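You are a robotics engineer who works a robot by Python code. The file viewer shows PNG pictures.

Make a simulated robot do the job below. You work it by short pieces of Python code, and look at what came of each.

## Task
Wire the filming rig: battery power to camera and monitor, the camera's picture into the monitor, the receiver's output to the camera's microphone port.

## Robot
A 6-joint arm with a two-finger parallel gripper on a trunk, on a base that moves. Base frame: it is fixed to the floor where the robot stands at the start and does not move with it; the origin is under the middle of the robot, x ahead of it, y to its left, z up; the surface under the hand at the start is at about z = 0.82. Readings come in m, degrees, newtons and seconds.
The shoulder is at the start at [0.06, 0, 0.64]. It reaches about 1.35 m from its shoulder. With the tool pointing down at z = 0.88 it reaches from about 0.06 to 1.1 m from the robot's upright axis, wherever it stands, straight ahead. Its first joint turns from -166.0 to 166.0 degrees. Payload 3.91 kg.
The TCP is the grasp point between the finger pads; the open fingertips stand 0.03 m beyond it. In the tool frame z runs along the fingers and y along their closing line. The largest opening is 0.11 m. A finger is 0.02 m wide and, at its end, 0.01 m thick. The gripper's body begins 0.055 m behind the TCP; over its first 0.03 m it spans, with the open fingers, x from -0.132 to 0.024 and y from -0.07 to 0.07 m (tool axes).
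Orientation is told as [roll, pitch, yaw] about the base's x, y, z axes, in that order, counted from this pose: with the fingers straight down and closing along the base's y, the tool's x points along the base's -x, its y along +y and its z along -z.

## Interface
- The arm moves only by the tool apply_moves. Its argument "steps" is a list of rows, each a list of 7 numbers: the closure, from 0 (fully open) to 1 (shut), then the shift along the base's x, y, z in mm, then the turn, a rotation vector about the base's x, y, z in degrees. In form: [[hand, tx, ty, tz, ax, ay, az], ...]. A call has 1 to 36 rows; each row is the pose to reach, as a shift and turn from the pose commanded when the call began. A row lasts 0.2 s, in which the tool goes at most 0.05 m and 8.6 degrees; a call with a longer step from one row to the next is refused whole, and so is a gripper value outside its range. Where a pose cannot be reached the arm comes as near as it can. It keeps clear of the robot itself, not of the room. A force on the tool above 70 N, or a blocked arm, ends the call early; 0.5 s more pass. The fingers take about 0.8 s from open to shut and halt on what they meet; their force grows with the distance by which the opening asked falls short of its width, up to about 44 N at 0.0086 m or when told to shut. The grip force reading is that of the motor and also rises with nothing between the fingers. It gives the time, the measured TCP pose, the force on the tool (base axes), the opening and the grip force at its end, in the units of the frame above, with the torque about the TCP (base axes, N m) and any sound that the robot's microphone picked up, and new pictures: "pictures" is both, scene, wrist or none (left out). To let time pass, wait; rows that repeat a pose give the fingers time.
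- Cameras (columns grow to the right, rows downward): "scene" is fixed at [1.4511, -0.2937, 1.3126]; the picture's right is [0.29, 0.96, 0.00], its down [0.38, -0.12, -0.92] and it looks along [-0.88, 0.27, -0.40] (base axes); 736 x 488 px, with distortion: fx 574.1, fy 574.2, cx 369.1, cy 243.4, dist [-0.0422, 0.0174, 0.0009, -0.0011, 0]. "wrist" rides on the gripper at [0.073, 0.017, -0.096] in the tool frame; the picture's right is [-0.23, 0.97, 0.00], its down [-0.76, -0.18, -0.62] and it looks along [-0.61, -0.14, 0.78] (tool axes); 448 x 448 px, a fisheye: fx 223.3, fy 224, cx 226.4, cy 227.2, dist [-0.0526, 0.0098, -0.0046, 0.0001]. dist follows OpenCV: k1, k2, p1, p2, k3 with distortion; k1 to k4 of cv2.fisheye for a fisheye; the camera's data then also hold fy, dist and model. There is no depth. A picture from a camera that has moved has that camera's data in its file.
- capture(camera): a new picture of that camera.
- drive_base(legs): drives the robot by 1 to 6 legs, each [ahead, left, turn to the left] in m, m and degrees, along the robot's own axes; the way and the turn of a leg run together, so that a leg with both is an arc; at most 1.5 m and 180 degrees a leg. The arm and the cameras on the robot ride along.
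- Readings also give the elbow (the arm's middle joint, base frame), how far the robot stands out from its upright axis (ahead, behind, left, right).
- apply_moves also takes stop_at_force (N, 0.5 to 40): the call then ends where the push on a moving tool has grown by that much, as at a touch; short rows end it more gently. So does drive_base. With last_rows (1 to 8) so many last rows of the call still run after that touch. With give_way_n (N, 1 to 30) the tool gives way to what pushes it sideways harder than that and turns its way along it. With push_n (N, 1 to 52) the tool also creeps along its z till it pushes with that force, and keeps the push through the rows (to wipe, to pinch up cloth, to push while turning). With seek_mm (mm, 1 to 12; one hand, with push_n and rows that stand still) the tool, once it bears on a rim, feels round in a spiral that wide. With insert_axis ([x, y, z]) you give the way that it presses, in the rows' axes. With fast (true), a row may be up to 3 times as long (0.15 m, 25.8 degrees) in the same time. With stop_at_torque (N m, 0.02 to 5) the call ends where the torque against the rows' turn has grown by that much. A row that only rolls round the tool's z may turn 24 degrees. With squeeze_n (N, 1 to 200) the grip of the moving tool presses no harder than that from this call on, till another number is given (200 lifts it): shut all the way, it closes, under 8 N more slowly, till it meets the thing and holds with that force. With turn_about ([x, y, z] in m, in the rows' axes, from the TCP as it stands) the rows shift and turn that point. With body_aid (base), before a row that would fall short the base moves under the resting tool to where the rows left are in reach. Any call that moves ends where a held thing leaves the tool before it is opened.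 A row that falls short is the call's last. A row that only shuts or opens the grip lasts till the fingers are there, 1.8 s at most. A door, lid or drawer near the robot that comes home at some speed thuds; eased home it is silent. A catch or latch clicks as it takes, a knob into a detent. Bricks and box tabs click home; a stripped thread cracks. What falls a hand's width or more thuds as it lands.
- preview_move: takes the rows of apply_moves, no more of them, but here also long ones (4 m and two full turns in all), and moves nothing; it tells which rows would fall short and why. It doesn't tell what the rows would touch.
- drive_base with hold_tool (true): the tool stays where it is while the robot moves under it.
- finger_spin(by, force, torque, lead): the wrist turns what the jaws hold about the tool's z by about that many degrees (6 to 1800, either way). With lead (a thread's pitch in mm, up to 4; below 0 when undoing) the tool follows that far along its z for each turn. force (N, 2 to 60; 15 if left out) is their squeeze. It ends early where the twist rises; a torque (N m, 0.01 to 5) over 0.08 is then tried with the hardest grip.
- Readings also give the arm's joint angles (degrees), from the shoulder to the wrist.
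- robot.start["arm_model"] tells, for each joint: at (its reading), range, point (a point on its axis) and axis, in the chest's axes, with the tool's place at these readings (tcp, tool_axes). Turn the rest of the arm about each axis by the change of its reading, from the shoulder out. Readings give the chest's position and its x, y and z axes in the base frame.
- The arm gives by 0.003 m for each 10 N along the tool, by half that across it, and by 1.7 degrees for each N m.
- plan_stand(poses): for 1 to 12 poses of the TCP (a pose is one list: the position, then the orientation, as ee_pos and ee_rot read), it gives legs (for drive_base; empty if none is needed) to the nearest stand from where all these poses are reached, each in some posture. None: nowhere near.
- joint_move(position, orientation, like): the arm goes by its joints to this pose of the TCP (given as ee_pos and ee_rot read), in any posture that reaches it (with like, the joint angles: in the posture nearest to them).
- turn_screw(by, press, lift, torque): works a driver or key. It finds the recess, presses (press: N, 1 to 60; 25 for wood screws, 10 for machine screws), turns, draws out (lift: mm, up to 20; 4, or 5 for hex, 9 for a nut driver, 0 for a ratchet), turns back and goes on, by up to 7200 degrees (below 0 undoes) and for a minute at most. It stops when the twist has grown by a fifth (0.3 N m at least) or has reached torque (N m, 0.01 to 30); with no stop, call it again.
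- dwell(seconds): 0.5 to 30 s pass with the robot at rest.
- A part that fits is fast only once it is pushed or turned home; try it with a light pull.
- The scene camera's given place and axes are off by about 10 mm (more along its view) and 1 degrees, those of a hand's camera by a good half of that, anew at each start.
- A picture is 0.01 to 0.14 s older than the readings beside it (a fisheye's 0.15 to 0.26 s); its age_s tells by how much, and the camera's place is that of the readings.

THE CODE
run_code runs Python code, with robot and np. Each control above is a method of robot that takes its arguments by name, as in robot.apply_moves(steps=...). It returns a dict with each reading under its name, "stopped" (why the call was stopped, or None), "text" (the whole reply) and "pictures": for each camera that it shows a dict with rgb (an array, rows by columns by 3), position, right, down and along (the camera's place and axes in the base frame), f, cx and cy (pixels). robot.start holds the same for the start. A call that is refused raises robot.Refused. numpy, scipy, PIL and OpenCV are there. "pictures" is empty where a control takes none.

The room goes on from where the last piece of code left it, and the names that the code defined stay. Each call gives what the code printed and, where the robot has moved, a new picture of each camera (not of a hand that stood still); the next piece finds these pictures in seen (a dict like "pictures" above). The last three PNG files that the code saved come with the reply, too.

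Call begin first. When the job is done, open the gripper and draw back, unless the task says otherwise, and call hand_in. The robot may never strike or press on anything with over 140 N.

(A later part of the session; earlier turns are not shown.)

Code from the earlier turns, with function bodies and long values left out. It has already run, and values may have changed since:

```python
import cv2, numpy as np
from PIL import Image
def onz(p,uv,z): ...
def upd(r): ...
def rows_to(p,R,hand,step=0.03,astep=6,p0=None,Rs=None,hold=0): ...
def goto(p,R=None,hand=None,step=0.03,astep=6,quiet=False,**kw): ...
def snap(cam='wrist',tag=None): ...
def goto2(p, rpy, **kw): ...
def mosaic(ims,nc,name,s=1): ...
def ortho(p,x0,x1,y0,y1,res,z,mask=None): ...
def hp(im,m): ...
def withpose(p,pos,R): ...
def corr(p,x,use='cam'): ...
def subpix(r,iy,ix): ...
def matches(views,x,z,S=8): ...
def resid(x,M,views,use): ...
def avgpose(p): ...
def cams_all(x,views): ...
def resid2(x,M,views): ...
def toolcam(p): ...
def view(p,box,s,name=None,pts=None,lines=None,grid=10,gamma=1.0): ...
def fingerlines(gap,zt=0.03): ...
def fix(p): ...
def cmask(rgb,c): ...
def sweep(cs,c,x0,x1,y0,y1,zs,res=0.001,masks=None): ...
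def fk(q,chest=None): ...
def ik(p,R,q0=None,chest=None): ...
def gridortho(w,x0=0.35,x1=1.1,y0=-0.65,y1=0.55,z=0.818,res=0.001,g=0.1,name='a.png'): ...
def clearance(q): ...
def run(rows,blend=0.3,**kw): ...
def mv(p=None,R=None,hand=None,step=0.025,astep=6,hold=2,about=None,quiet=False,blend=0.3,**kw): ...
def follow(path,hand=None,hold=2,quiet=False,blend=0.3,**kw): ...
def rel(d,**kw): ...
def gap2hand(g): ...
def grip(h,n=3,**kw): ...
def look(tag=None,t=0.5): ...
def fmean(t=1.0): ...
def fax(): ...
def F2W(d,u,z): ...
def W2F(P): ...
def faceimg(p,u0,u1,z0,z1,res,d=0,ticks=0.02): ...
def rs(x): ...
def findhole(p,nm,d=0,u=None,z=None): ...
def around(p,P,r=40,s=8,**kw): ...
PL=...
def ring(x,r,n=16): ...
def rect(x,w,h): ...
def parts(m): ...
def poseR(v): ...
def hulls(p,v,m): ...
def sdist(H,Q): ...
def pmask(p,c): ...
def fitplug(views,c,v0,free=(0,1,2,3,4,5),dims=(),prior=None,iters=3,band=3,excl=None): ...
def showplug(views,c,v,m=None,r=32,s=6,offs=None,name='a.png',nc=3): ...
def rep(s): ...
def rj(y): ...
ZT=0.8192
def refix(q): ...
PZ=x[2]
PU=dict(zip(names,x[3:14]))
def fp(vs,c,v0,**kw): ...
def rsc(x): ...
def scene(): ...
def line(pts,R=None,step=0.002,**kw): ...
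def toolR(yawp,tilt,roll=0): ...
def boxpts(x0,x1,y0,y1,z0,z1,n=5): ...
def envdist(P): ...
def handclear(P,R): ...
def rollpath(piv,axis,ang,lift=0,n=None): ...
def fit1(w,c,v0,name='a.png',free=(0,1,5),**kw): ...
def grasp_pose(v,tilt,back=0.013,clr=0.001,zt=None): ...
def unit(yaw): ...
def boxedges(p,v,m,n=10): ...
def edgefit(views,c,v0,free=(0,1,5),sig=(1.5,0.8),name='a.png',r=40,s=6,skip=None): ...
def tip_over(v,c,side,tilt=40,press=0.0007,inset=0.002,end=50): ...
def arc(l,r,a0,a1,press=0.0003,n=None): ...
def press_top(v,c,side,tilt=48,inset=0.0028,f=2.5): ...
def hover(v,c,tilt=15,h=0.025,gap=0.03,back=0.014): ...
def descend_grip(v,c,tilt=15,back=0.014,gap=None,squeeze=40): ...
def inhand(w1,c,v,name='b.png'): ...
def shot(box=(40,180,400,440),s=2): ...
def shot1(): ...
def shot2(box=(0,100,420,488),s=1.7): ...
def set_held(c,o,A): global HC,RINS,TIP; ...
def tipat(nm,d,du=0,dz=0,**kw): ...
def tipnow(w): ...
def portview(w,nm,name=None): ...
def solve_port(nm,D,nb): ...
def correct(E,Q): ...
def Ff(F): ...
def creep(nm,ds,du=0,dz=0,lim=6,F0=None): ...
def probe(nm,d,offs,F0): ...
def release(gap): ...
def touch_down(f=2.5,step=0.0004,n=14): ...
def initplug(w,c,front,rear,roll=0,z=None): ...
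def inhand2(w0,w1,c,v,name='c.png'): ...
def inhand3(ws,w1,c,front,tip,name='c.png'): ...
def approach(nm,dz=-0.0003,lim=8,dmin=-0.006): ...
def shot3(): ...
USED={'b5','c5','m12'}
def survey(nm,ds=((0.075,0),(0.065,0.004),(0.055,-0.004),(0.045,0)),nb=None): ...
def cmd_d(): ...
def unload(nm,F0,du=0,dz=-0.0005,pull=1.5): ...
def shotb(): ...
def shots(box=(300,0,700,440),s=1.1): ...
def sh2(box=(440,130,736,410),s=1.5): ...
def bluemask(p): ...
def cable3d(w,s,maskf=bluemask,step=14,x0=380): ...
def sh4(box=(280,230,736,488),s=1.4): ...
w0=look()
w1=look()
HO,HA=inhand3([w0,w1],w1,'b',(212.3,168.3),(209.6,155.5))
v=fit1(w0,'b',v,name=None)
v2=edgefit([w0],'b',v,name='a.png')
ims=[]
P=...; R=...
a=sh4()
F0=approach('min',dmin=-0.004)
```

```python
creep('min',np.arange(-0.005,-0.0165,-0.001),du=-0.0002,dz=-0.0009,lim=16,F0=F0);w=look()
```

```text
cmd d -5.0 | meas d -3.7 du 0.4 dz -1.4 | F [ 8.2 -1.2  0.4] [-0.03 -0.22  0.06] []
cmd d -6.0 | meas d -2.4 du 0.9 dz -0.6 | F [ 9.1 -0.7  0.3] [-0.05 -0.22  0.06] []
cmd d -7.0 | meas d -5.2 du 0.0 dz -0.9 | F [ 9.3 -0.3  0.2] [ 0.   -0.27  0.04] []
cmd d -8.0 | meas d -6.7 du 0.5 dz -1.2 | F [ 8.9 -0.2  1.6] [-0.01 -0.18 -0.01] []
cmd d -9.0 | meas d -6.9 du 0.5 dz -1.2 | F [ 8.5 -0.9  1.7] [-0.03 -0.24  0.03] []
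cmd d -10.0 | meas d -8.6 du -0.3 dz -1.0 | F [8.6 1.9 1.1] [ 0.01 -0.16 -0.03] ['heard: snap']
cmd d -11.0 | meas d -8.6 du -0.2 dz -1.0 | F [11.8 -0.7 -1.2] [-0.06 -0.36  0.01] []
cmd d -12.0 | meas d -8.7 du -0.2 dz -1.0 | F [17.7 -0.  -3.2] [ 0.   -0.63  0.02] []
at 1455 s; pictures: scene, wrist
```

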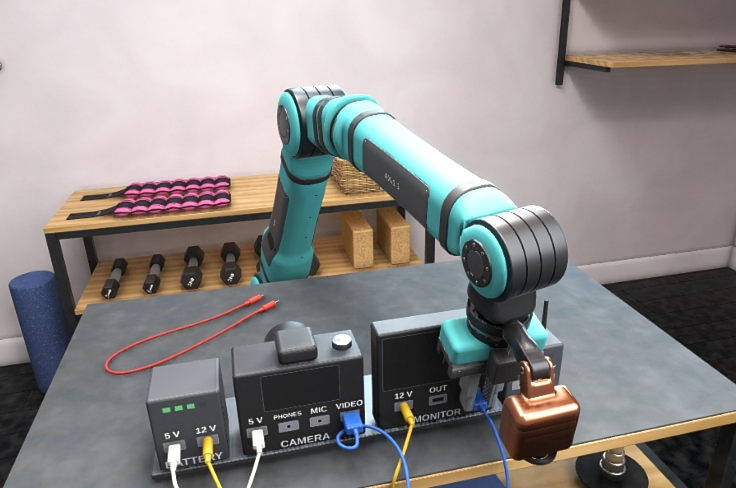

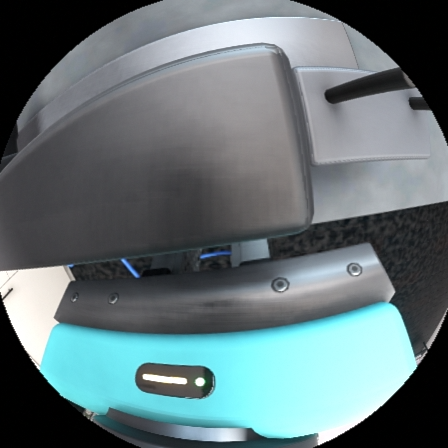

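```python
unload('min',F0,du=-0.0002,dz=-0.0009);w=release(0.028);USED.add('min');view(w,(130,30,310,190),4,'a.png')
mv([1.0,0.0,1.04],toolR(176.2,3),step=0.012,quiet=True);mv([0.80,-0.1,1.07],toolR(160,0),step=0.015,quiet=True);mv([0.57,-0.22,0.98],toolR(120,0),step=0.015,quiet=True);w2=look()
gridortho(w2,0.42,0.72,-0.5,-0.1,z=ZT+0.005,res=0.0005,g=0.05,name='b.png');
```

```text
pull -2.2 N at cmd d -7.6 meas d -8.1
t 1462.0 pos [0.9566, 0.0096, 0.8928] rot [0.1, 15.6, -4.1] F [-0.4, 0.4, -0.3] gap 0.0278 0.0 q [-11.8, 29.2, 0.0, 69.8, 3.3, 95.9, 11.9]
at 1477 s; pictures: scene, wrist, a.png, b.png
```

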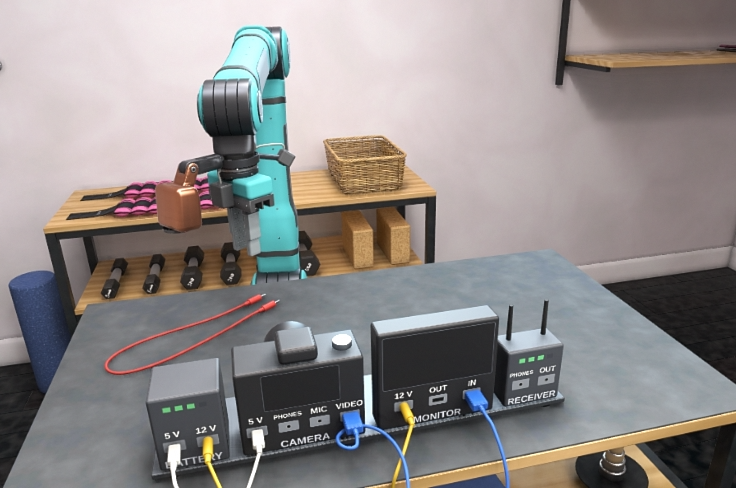

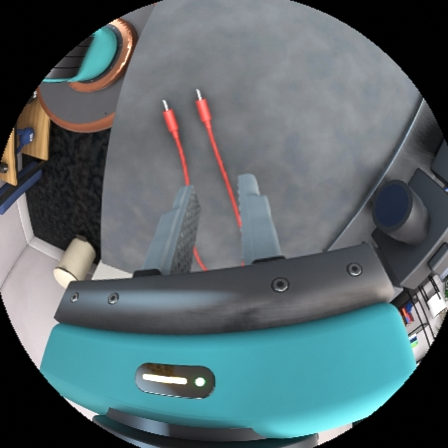

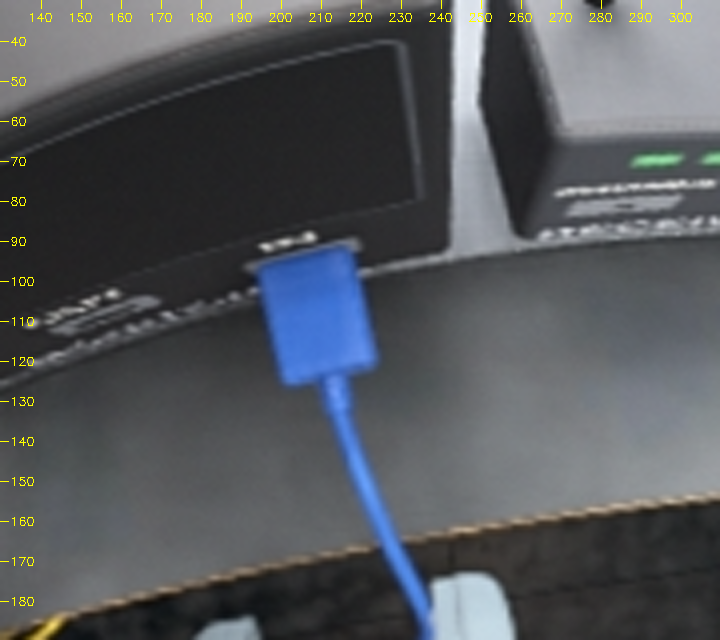

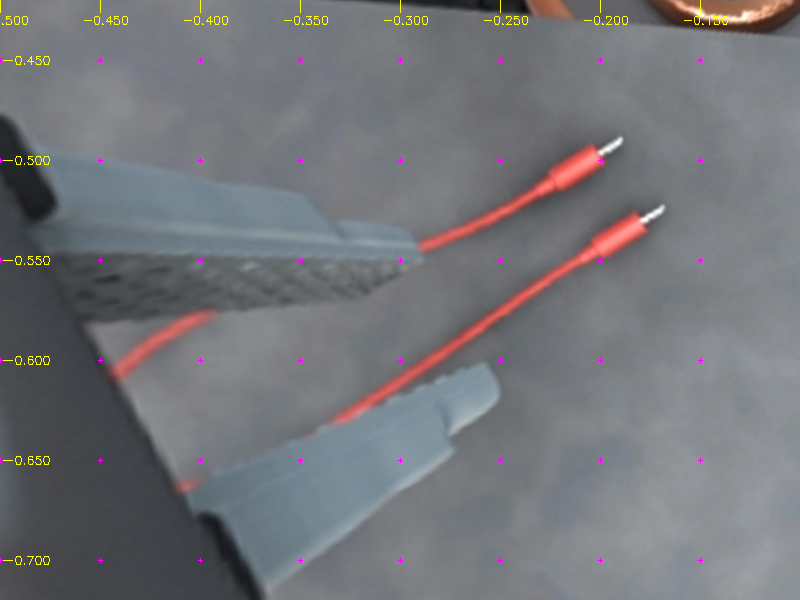

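```python
v=np.array([0.531,-0.179,ZT+0.005,0,0,122.])
wh=hover(v,'r',13,h=0.025,gap=0.024,back=0.013); v=fit1(wh,'r',v,name='a.png'); vR=v.copy()
```

```text
r [  0.5312  -0.1807   0.8242   0.       0.     122.3253] 0.74
at 1479 s; pictures: scene, wrist, a.png
```

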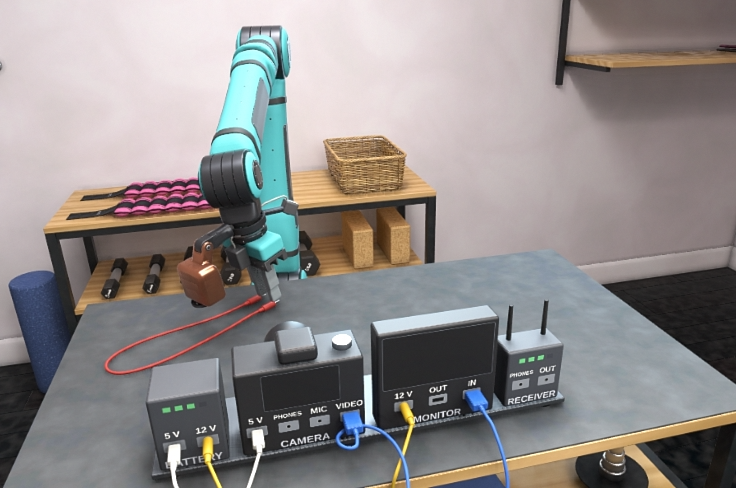

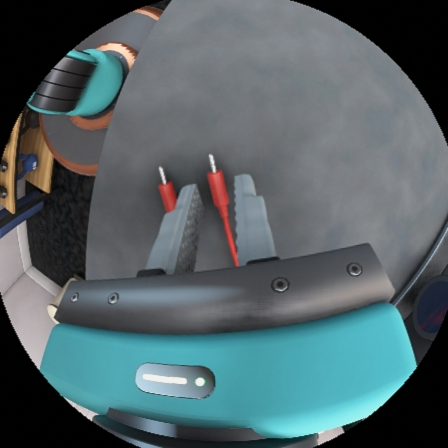

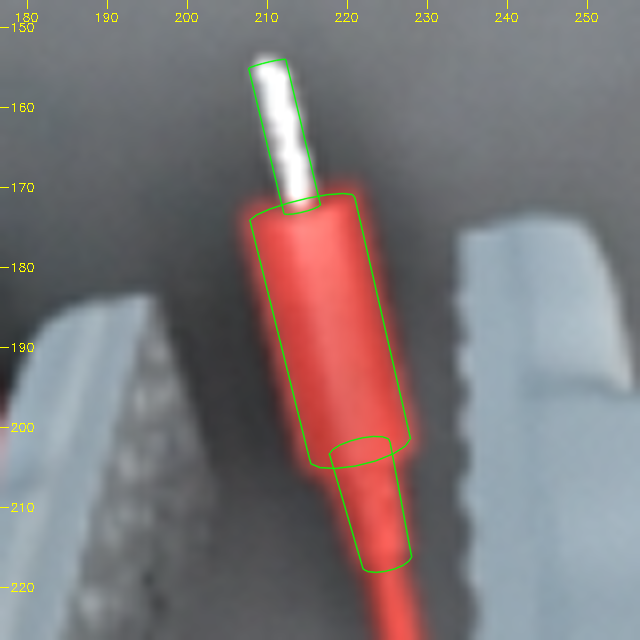

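```python
vv,mm,e,off=fitplug([wh],'r',vR,free=(0,1,5),dims=('L','W'));print(vv,mm,e)
w0,w1=descend_grip(vR,'r',tilt=13,back=0.0135)
mosaic([view(x,(175,135,255,225),6) for x in (w0,w1)],2,'a.png')
```

```text
[  0.5309  -0.1805   0.8242   0.       0.     122.2305] {'L': np.float64(0.025577314842965885), 'W': np.float64(0.011653566446096907), 'H': np.float64(0.011653566446096907), 'l': 0.014, 'w': 0.0035, 'h': 0.0035, 'rl': 0.012, 'r0': 0.003, 'r1': 0.0025, 'rc': 0.0018, 'box': False} 0.3900022877239758
touch after 4 [-1.2  0.7  2.1] cmd above nominal 0.0008363636363638571
t 1492.4 pos [0.541, -0.1981, 0.8509] rot [0.0, 13.1, -57.6] F [0.7, 0.1, -0.2] gap 0.0093 43.8 q [11.9, -11.8, 0.0, 125.4, 9.0, 76.3, 39.0]
at 1493 s; pictures: scene, wrist, a.png
```

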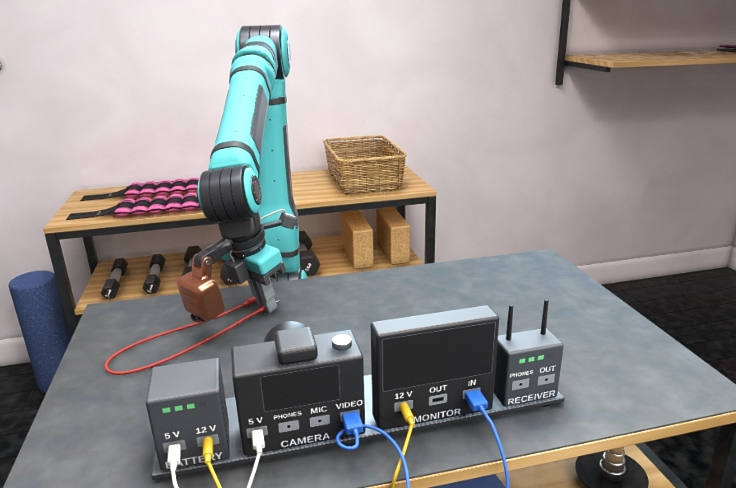

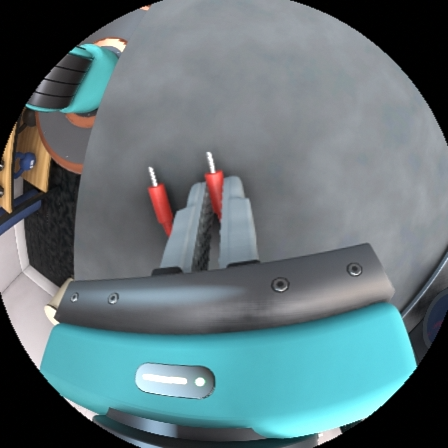

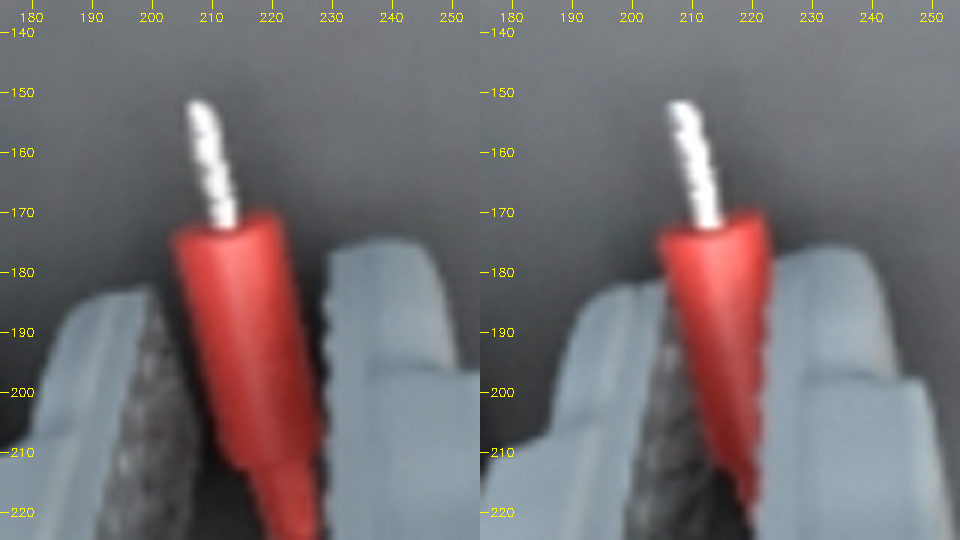

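```python
PL['r'].update(W=0.0107,H=0.0107,L=0.025)
HO,HA=inhand3([w0,w1],w1,'r',(212.9,172.2),(208.3,151.6));set_held('r',HO,HA)
print(handclear(F2W(-0.014,PU['rout'],PZ)-RINS@TIP,RINS),handclear(F2W(-0.014,PU['cmic'],PZ)-RINS@TIP,RINS))
```

```text
front [0.0146 0.0002 0.0307] tip [0.0277 0.0003 0.0337] pin len 0.013430513201316161 axis [0.9739 0.0001 0.2269] tcp z [np.float64(0.8511), np.float64(0.8511)]
TIP [0.0282 0.     0.0339] tilt 13.112442409360352
0.0100912435728445 0.00931000433024402
at 1493 s; pictures: c.png
```

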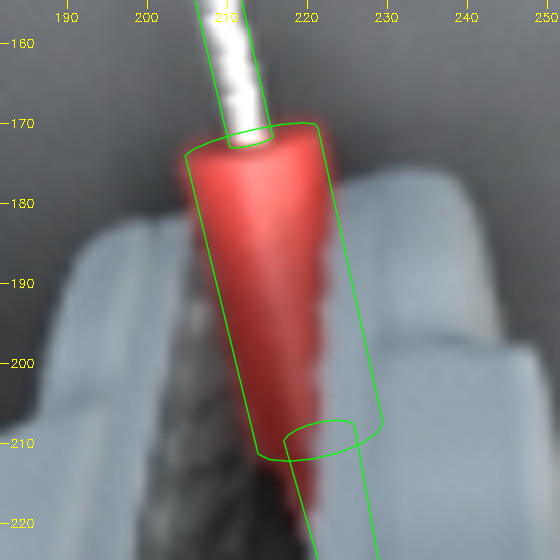

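```python
ims=[]
rel([0,0,0.03],step=0.006,quiet=True)
for P,R in [([0.58,-0.20,1.05],toolR(140,0)),([0.60,-0.12,1.28],toolR(170,-15)),([0.62,0.12,1.30],toolR(176,-18)),([0.70,0.30,1.28],toolR(170,-20))]:
    r=mv(P,R,step=0.012,quiet=True);upd(robot.dwell(seconds=0.7));ims.append(view(scene(),(60,0,700,420),1.0,grid=0))
mosaic(ims,2,'a.png')
```

```text
at 1515 s; pictures: scene, wrist, a.png
```

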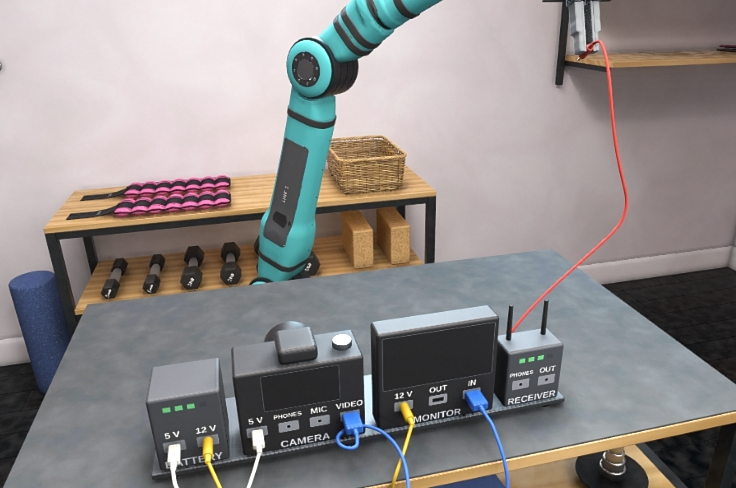

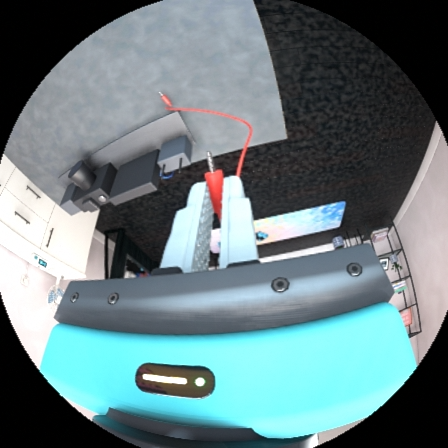

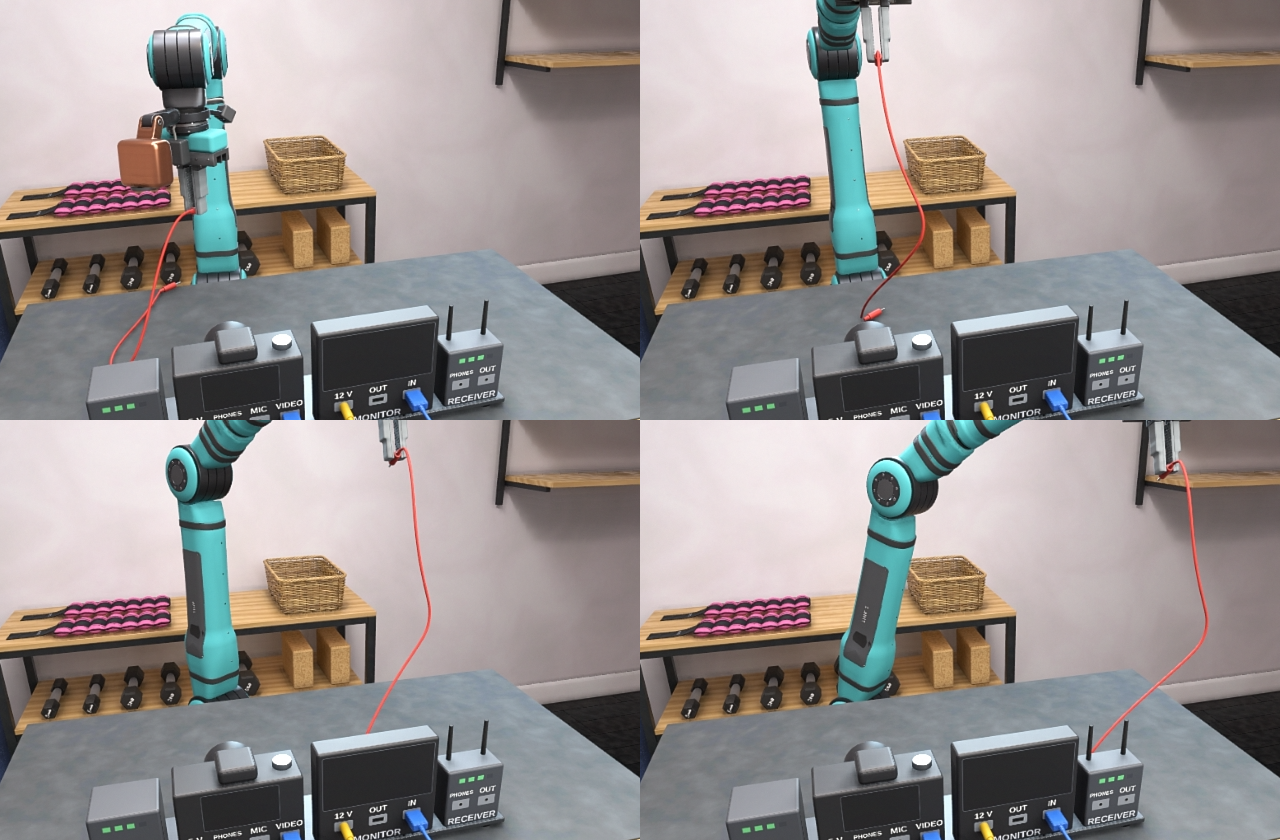

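```python
ims=[]
w=look();print(onz(w,[(166,101)],ZT+0.005))
for P,R in [([0.68,0.45,1.28],toolR(160,-20)),([0.86,0.36,1.18],toolR(165,-20)),([1.0,0.28,1.07],toolR(170,-14))]:
    r=mv(P,R,step=0.012,quiet=True);upd(robot.dwell(seconds=0.7));ims.append(np.hstack([view(scene(),(336,40,736,488),1.0,grid=0),snap()['rgb']]))
mosaic(ims,1,'a.png')
```

```text
[0.7812 0.1399 0.8242]
at 1530 s; pictures: scene, wrist, a.png
```

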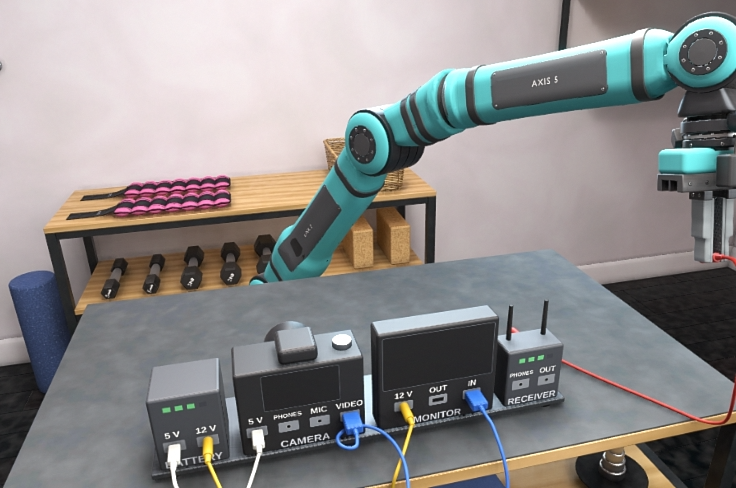

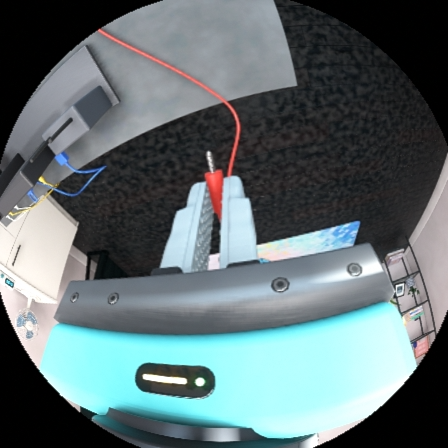

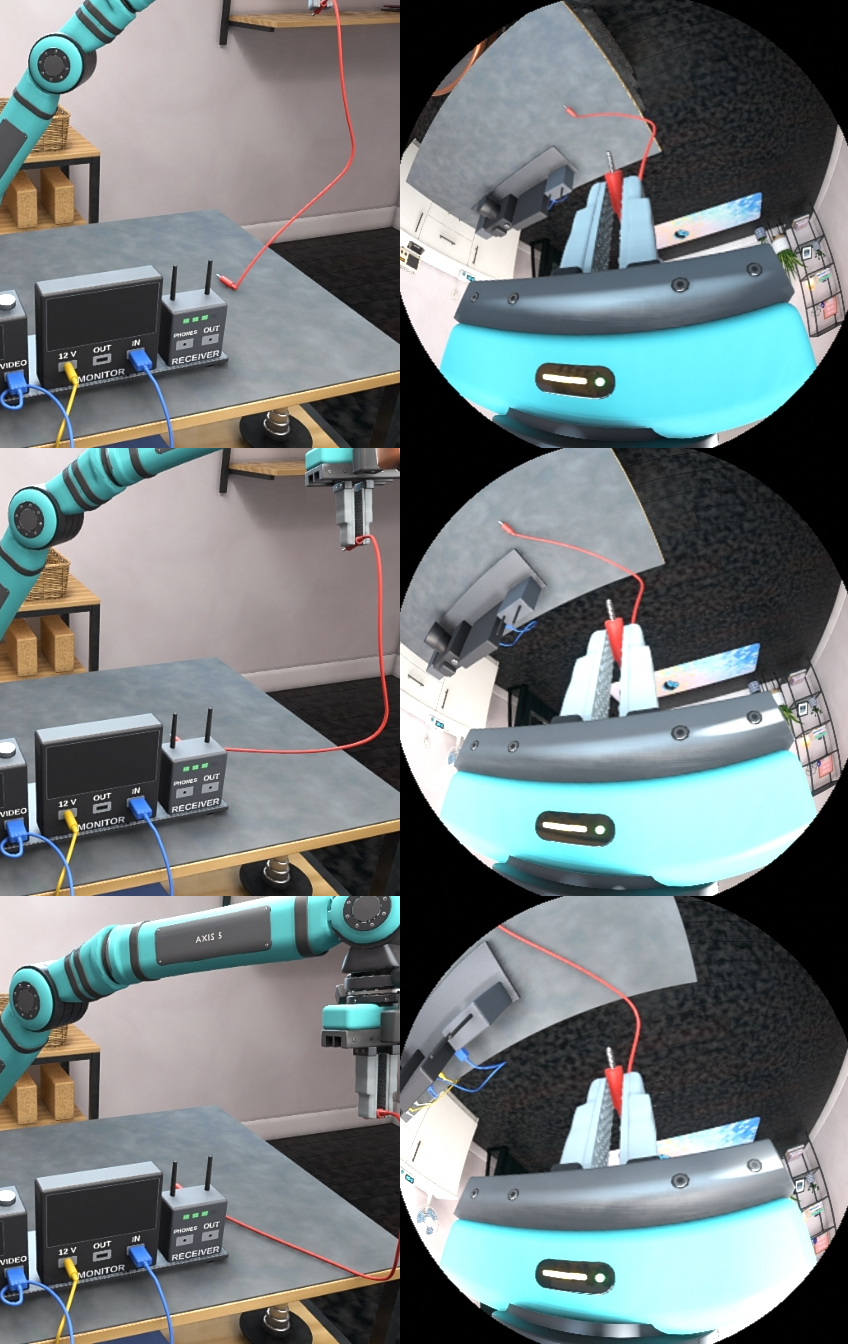

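```python
mv([1.04,0.14,0.99],toolR(176.2,-3),step=0.01,quiet=True)
q,e=ik(F2W(0.065,PU['rout'],PZ+0.03)-RINS@TIP,RINS);print(q,clearance(q))
def approach2(nm,d0=0.065,dz=-0.0003,lim=8,dmin=-0.004,nb=None):
    tipat(nm,d0,0,0.04,step=0.01,quiet=True);tipat(nm,d0,step=0.008,blend=0.4,quiet=True)
    (E,Q),D=survey(nm,ds=((d0-0.002,0),(d0-0.008,0.004),(d0-0.015,-0.004),(d0-0.022,0)),nb=nb);correct(E,Q)
    tipat(nm,0.018,step=0.006,blend=0,quiet=True);wa=look()
    mosaic([view(p,(110,40,310,240),3.5) for p in(D[-1][0],wa)],2,'a.png')
    r=tipat(nm,0.003,step=0.002,blend=0,quiet=True,stop_at_force=6)
    if r['stopped']: return None
    return creep(nm,np.arange(0.002,dmin-1e-4,-0.001),dz=dz,lim=lim)
F0=approach2('rout',nb=['rout','rph'])
```

```text
[-16.8625  41.3464   0.      46.1603   3.9659 104.8306  17.4818] 0.08658959292015901
kin: true-cmd [-1.33  0.79 -0.07] sd [0.16 0.74 0.44] rot [0.01 0.05 0.14]
vision 8 tip true-cmd (d,u,z) mm [-1.47 -0.03 -0.33] sd [0.16 0.2  0.42] res 1.1
prior 8 tip true-cmd (d,u,z) mm [-1.44  0.03 -0.21] sd [0.15 0.19 0.35] res 1.1
cmd d 2.0 | meas d 1.6 du -0.8 dz 1.4 | F [ 0.9 -0.3  1. ] [-0.01 -0.01  0.  ] []
cmd d 1.0 | meas d 0.8 du -0.2 dz -0.7 | F [ 1.5 -1.5  0.1] [ 0.01 -0.02 -0.02] []
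cmd d 0.0 | meas d 0.3 du 1.0 dz 1.9 | F [ 1.7 -0.3  0.1] [ 0.01  0.02 -0.02] []
cmd d -1.0 | meas d 0.3 du 1.1 dz 1.9 | F [1.5 0.5 0. ] [-0.01 -0.03  0.02] []
cmd d -2.0 | meas d -0.3 du 1.3 dz 1.8 | F [ 0.4 -0.9  0. ] [ 0.06 -0.01  0.05] []
cmd d -3.0 | meas d -0.7 du 1.7 dz 0.9 | F [ 0.8 -0.4  0.7] [-0.01  0.01  0.04] []
cmd d -4.0 | meas d -2.5 du -0.6 dz 1.0 | F [ 3.4 -3.2  1.2] [-0.12 -0.04  0.14] []
at 1558 s; pictures: scene, wrist, a.png
```

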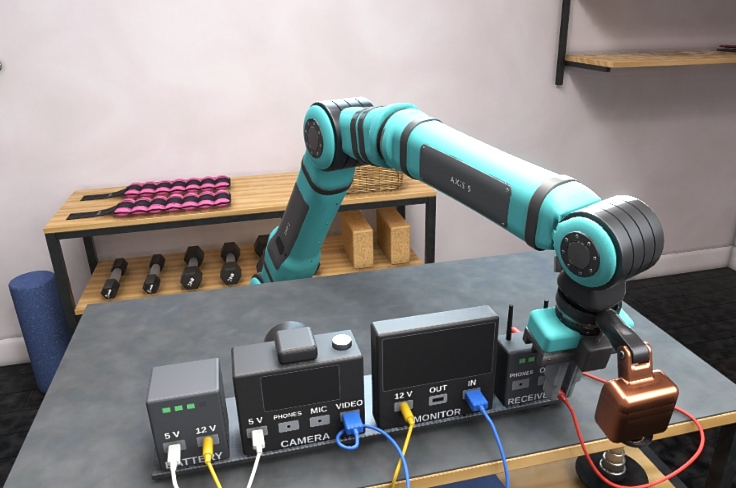

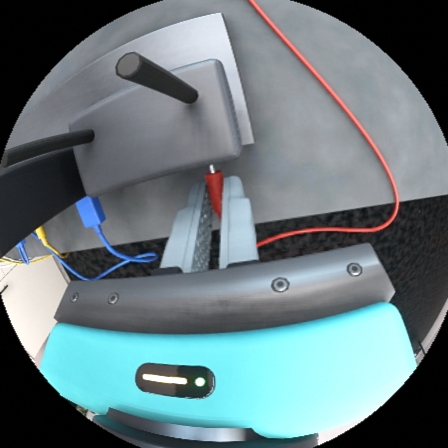

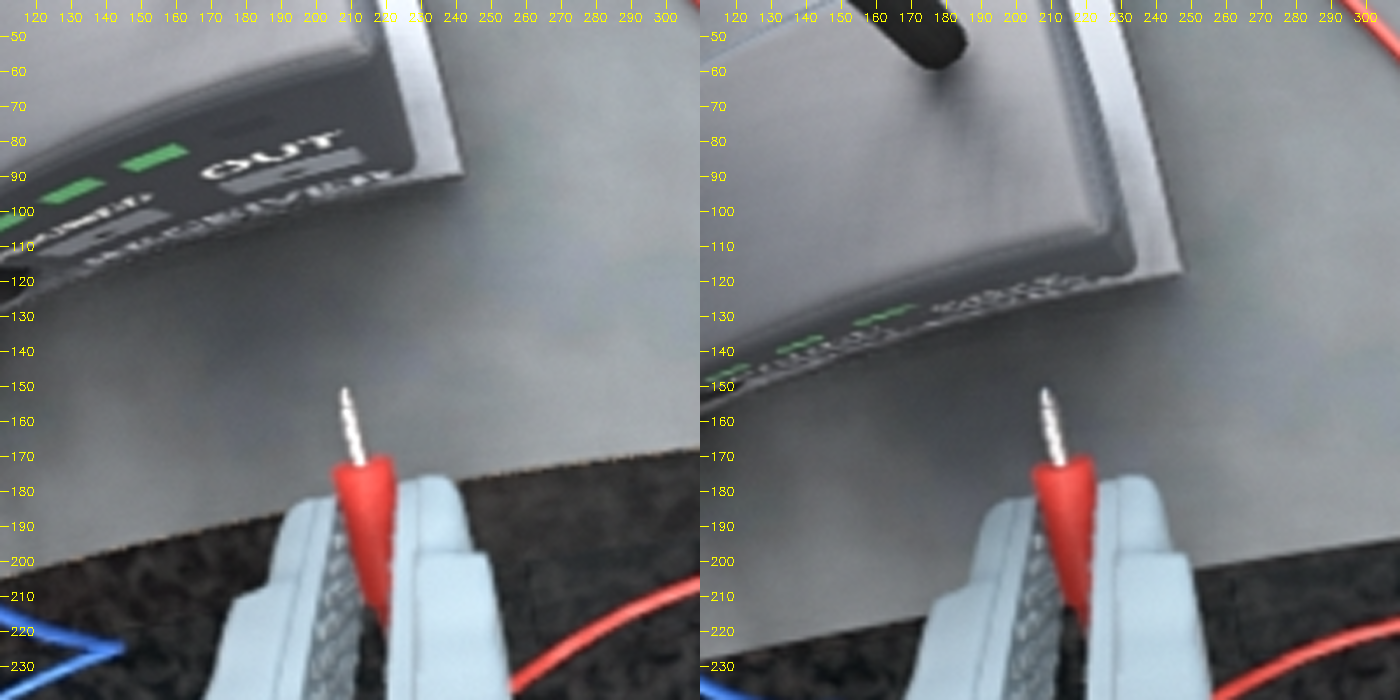

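```python
creep('rout',np.arange(-0.005,-0.0215,-0.001),du=-0.0004,dz=-0.0003,lim=16,F0=F0);w=look();view(w,(160,120,280,240),6,'a.png');
```

```text
cmd d -5.0 | meas d -3.0 du 0.2 dz 0.4 | F [ 1.7 -2.9  1.7] [-0.03 -0.03  0.07] []
cmd d -6.0 | meas d -4.9 du 1.0 dz -0.1 | F [ 4.6 -1.9  0.3] [-0.09 -0.05  0.06] []
cmd d -7.0 | meas d -6.4 du 1.0 dz 0.7 | F [ 3.8 -2.2  0.9] [-0.07 -0.05  0.06] []
cmd d -8.0 | meas d -8.5 du 0.2 dz 0.1 | F [ 4.8 -2.2 -1.9] [-0.05 -0.15  0.07] []
cmd d -9.0 | meas d -8.8 du 0.2 dz 0.1 | F [ 5.  -1.5 -1.9] [-0.04 -0.16  0.05] []
cmd d -10.0 | meas d -7.7 du -0.5 dz 0.4 | F [ 8.  -2.1 -1.6] [-0.06 -0.25  0.08] []
cmd d -11.0 | meas d -9.1 du -0.2 dz 1.4 | F [9.5 1.3 0.6] [ 0.01 -0.22 -0.03] []
cmd d -12.0 | meas d -9.3 du -0.2 dz 1.4 | F [11.  -1.5 -0.1] [ 0.02 -0.23  0.05] []
cmd d -13.0 | meas d -10.5 du 0.4 dz 0.4 | F [12.1  0.6 -0.2] [-0.03 -0.29 -0.03] []
cmd d -14.0 | meas d -10.8 du -0.4 dz 0.5 | F [ 9.1 -1.3 -0.4] [-0.06 -0.24  0.05] []
cmd d -15.0 | meas d -12.3 du -0.1 dz 0.7 | F [ 9.1 -2.   0.5] [-0.07 -0.25  0.02] []
cmd d -16.0 | meas d -13.9 du -0.6 dz 0.1 | F [ 9.5 -2.5  0.4] [-0.1 -0.2  0.1] ['heard: snap']
cmd d -17.0 | meas d -13.8 du 0.0 dz 0.8 | F [12.3 -2.3 -1.4] [-0.06 -0.23  0.1 ] []
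cmd d -18.0 | meas d -13.8 du 0.2 dz 0.6 | F [14.7  0.6 -0.4] [ 0.   -0.35  0.04] []
cmd d -19.0 | meas d -13.8 du 0.1 dz 0.7 | F [18.3 -1.9  1. ] [-0.06 -0.4   0.1 ] []
at 1578 s; pictures: scene, wrist, a.png
```

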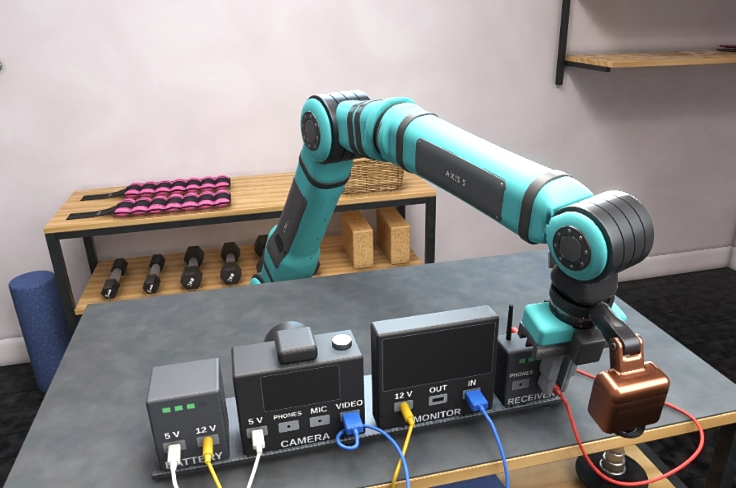

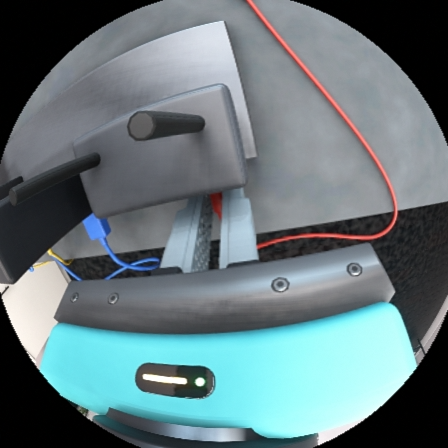

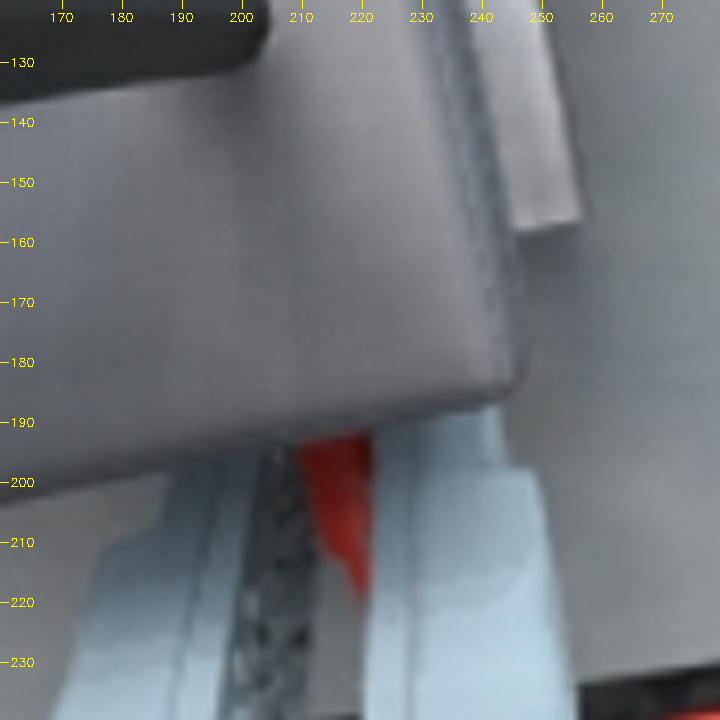

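```python
unload('rout',F0,du=-0.0004,dz=-0.0003);w=release(0.02);USED.add('rout');view(w,(130,30,310,190),4,'a.png')
mv([0.99,0.15,1.02],toolR(176.2,0),step=0.012,quiet=True);mv([0.81,0.21,1.0],toolR(195,0),step=0.012,quiet=True);w2=look()
gridortho(w2,0.65,0.95,0.05,0.4,z=ZT+0.005,res=0.0005,g=0.05,name='b.png');
```

```text
pull -3.9 N at cmd d -13.8 meas d -13.8
t 1585.0 pos [0.9608, 0.1141, 0.8926] rot [-0.3, 13.2, -4.1] F [0.4, 0.2, 0.3] gap 0.0204 0.0 q [-18.5, 31.0, 0.0, 66.6, 4.1, 94.7, 18.7]
at 1595 s; pictures: scene, wrist, a.png, b.png
```

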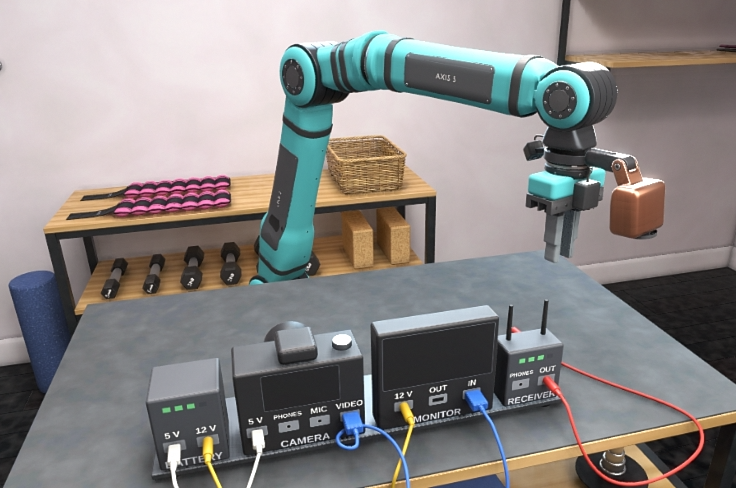

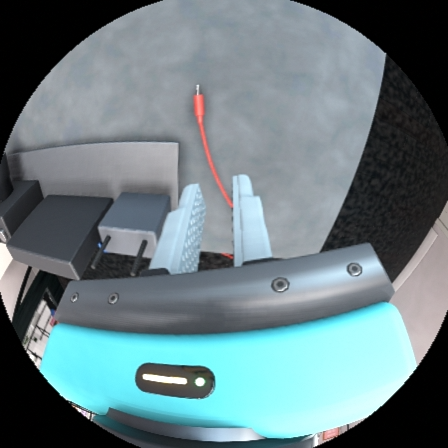

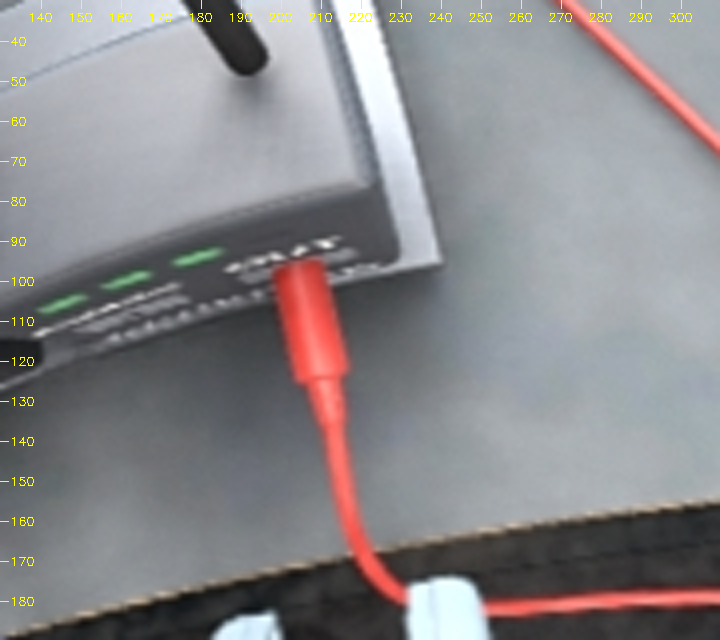

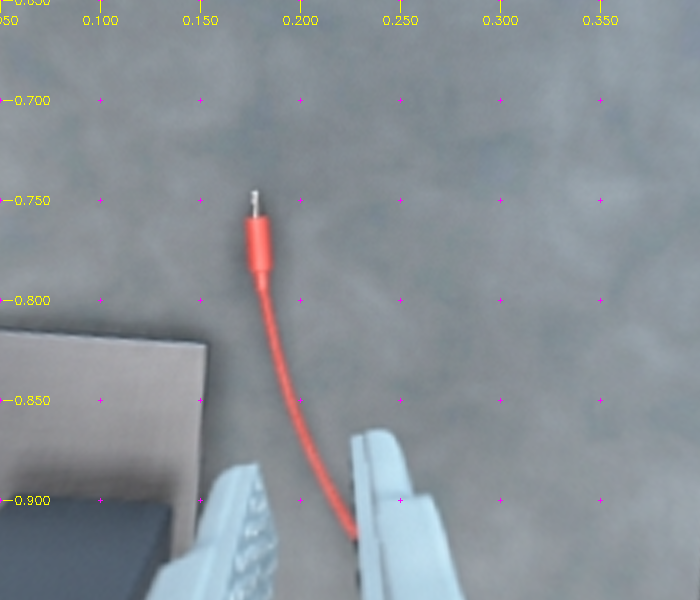

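```python
v=np.array([0.758,0.178,ZT+0.0053,0,0,184.]);v=fit1(w2,'r',v,name=None)
P,R=grasp_pose(v,13,back=0.0135);print(handclear(P,R),handclear(P+[0,0,0.025],R))
vh=v.copy();vh[5]+=4
mv([0.785,0.185,0.96],toolR(vh[5],13),step=0.01,quiet=True)
wh=hover(vh,'r',13,h=0.025,gap=0.024,back=0.013);v=fit1(wh,'r',v,name='a.png');vR=v.copy()
P,R=grasp_pose(v,13,back=0.0135);print(handclear(P,R))
```

```text
r [  0.7587   0.1782   0.8245   0.       0.     184.5256] 0.66
0.0136215063216716 0.014048137007292016
r [  0.7597   0.1778   0.8245   0.       0.     184.6758] 0.42
0.013447779000153332
at 1599 s; pictures: scene, wrist, a.png
```

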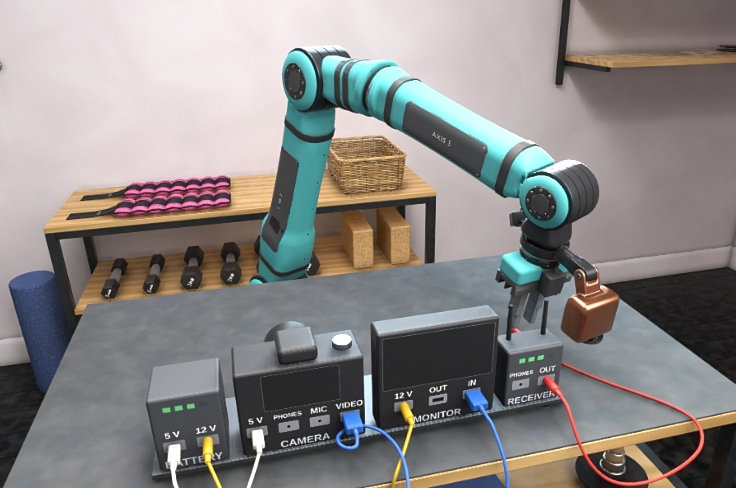

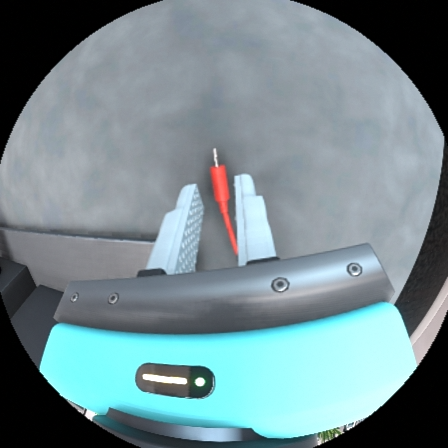

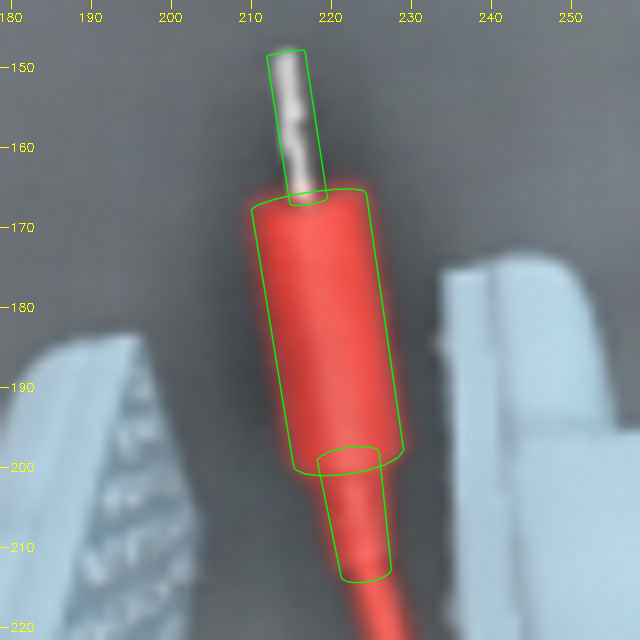

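```python
vg=vR.copy();cc=vg[:3]-unit(vg[5])*0.0125;vg[5]+=2.5;vg[:3]=cc+unit(vg[5])*0.0125
w0,w1=descend_grip(vg,'r',tilt=13,back=0.0135)
mosaic([view(x,(175,135,255,225),6) for x in (w0,w1)],2,'a.png')
```

```text
touch after 3 [1.2 0.2 1.7] cmd above nominal 0.0012151515151517245
t 1610.7 pos [0.7793, 0.1788, 0.8512] rot [0.2, 12.9, 7.1] F [-1.1, 0.9, 1.7] gap 0.0095 43.5 q [-27.5, 16.7, 0.0, 92.8, 3.8, 82.4, 15.7]
at 1611 s; pictures: scene, wrist, a.png
```

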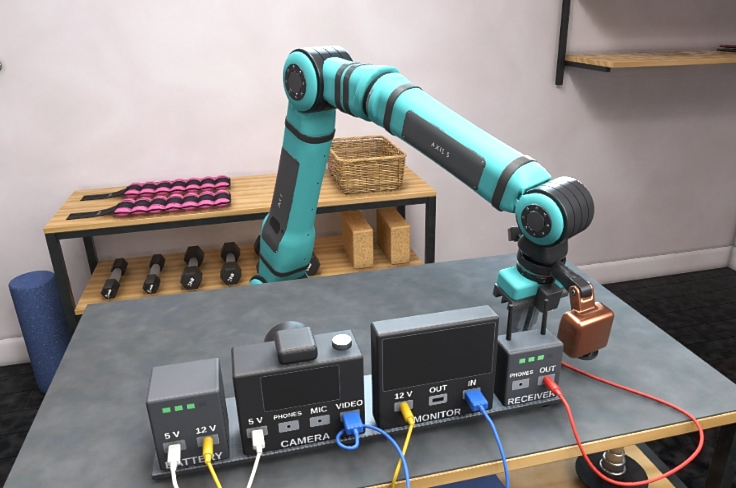

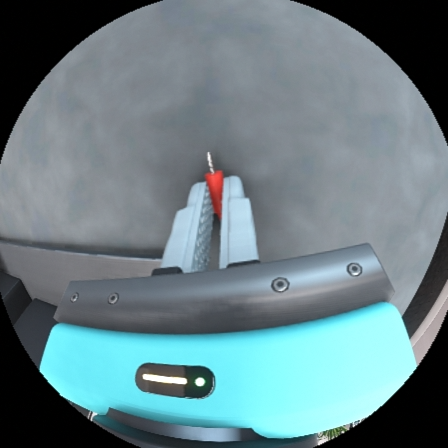

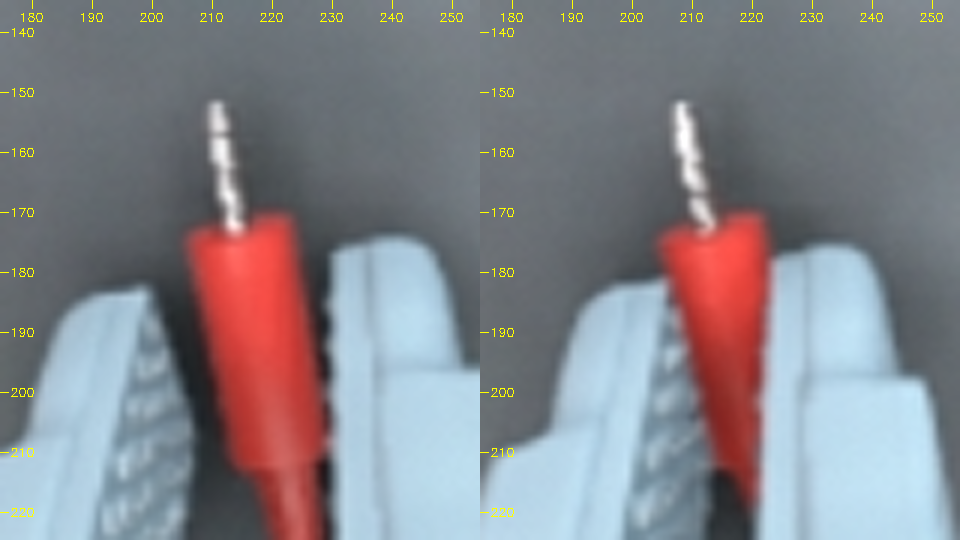

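```python
HO,HA=inhand3([w0,w1],w1,'r',(212.9,172.3),(208.3,151.6));set_held('r',HO,HA)
ims=[]
rel([0,0.003,0.03],step=0.006,quiet=True)
for P,R in [([0.82,0.23,0.99],toolR(185,0)),([0.99,0.24,1.05],toolR(176,-10)),([1.08,0.08,1.06],toolR(176,-16)),([1.07,-0.18,1.02],toolR(176,-8))]:
    r=mv(P,R,step=0.01,quiet=True,stop_at_force=5);ims.append(sh4((200,130,736,488),1.15))
    if r['stopped']: break
mosaic(ims,2,'a.png')
```

```text
front [0.0144 0.0002 0.0311] tip [0.0276 0.0003 0.0341] pin len 0.013541520186650386 axis [0.975  0.0002 0.2222] tcp z [np.float64(0.8517), np.float64(0.8516)]
TIP [0.028  0.     0.0342] tilt 12.84025603556843
at 1649 s; pictures: scene, wrist, c.png, a.png
```

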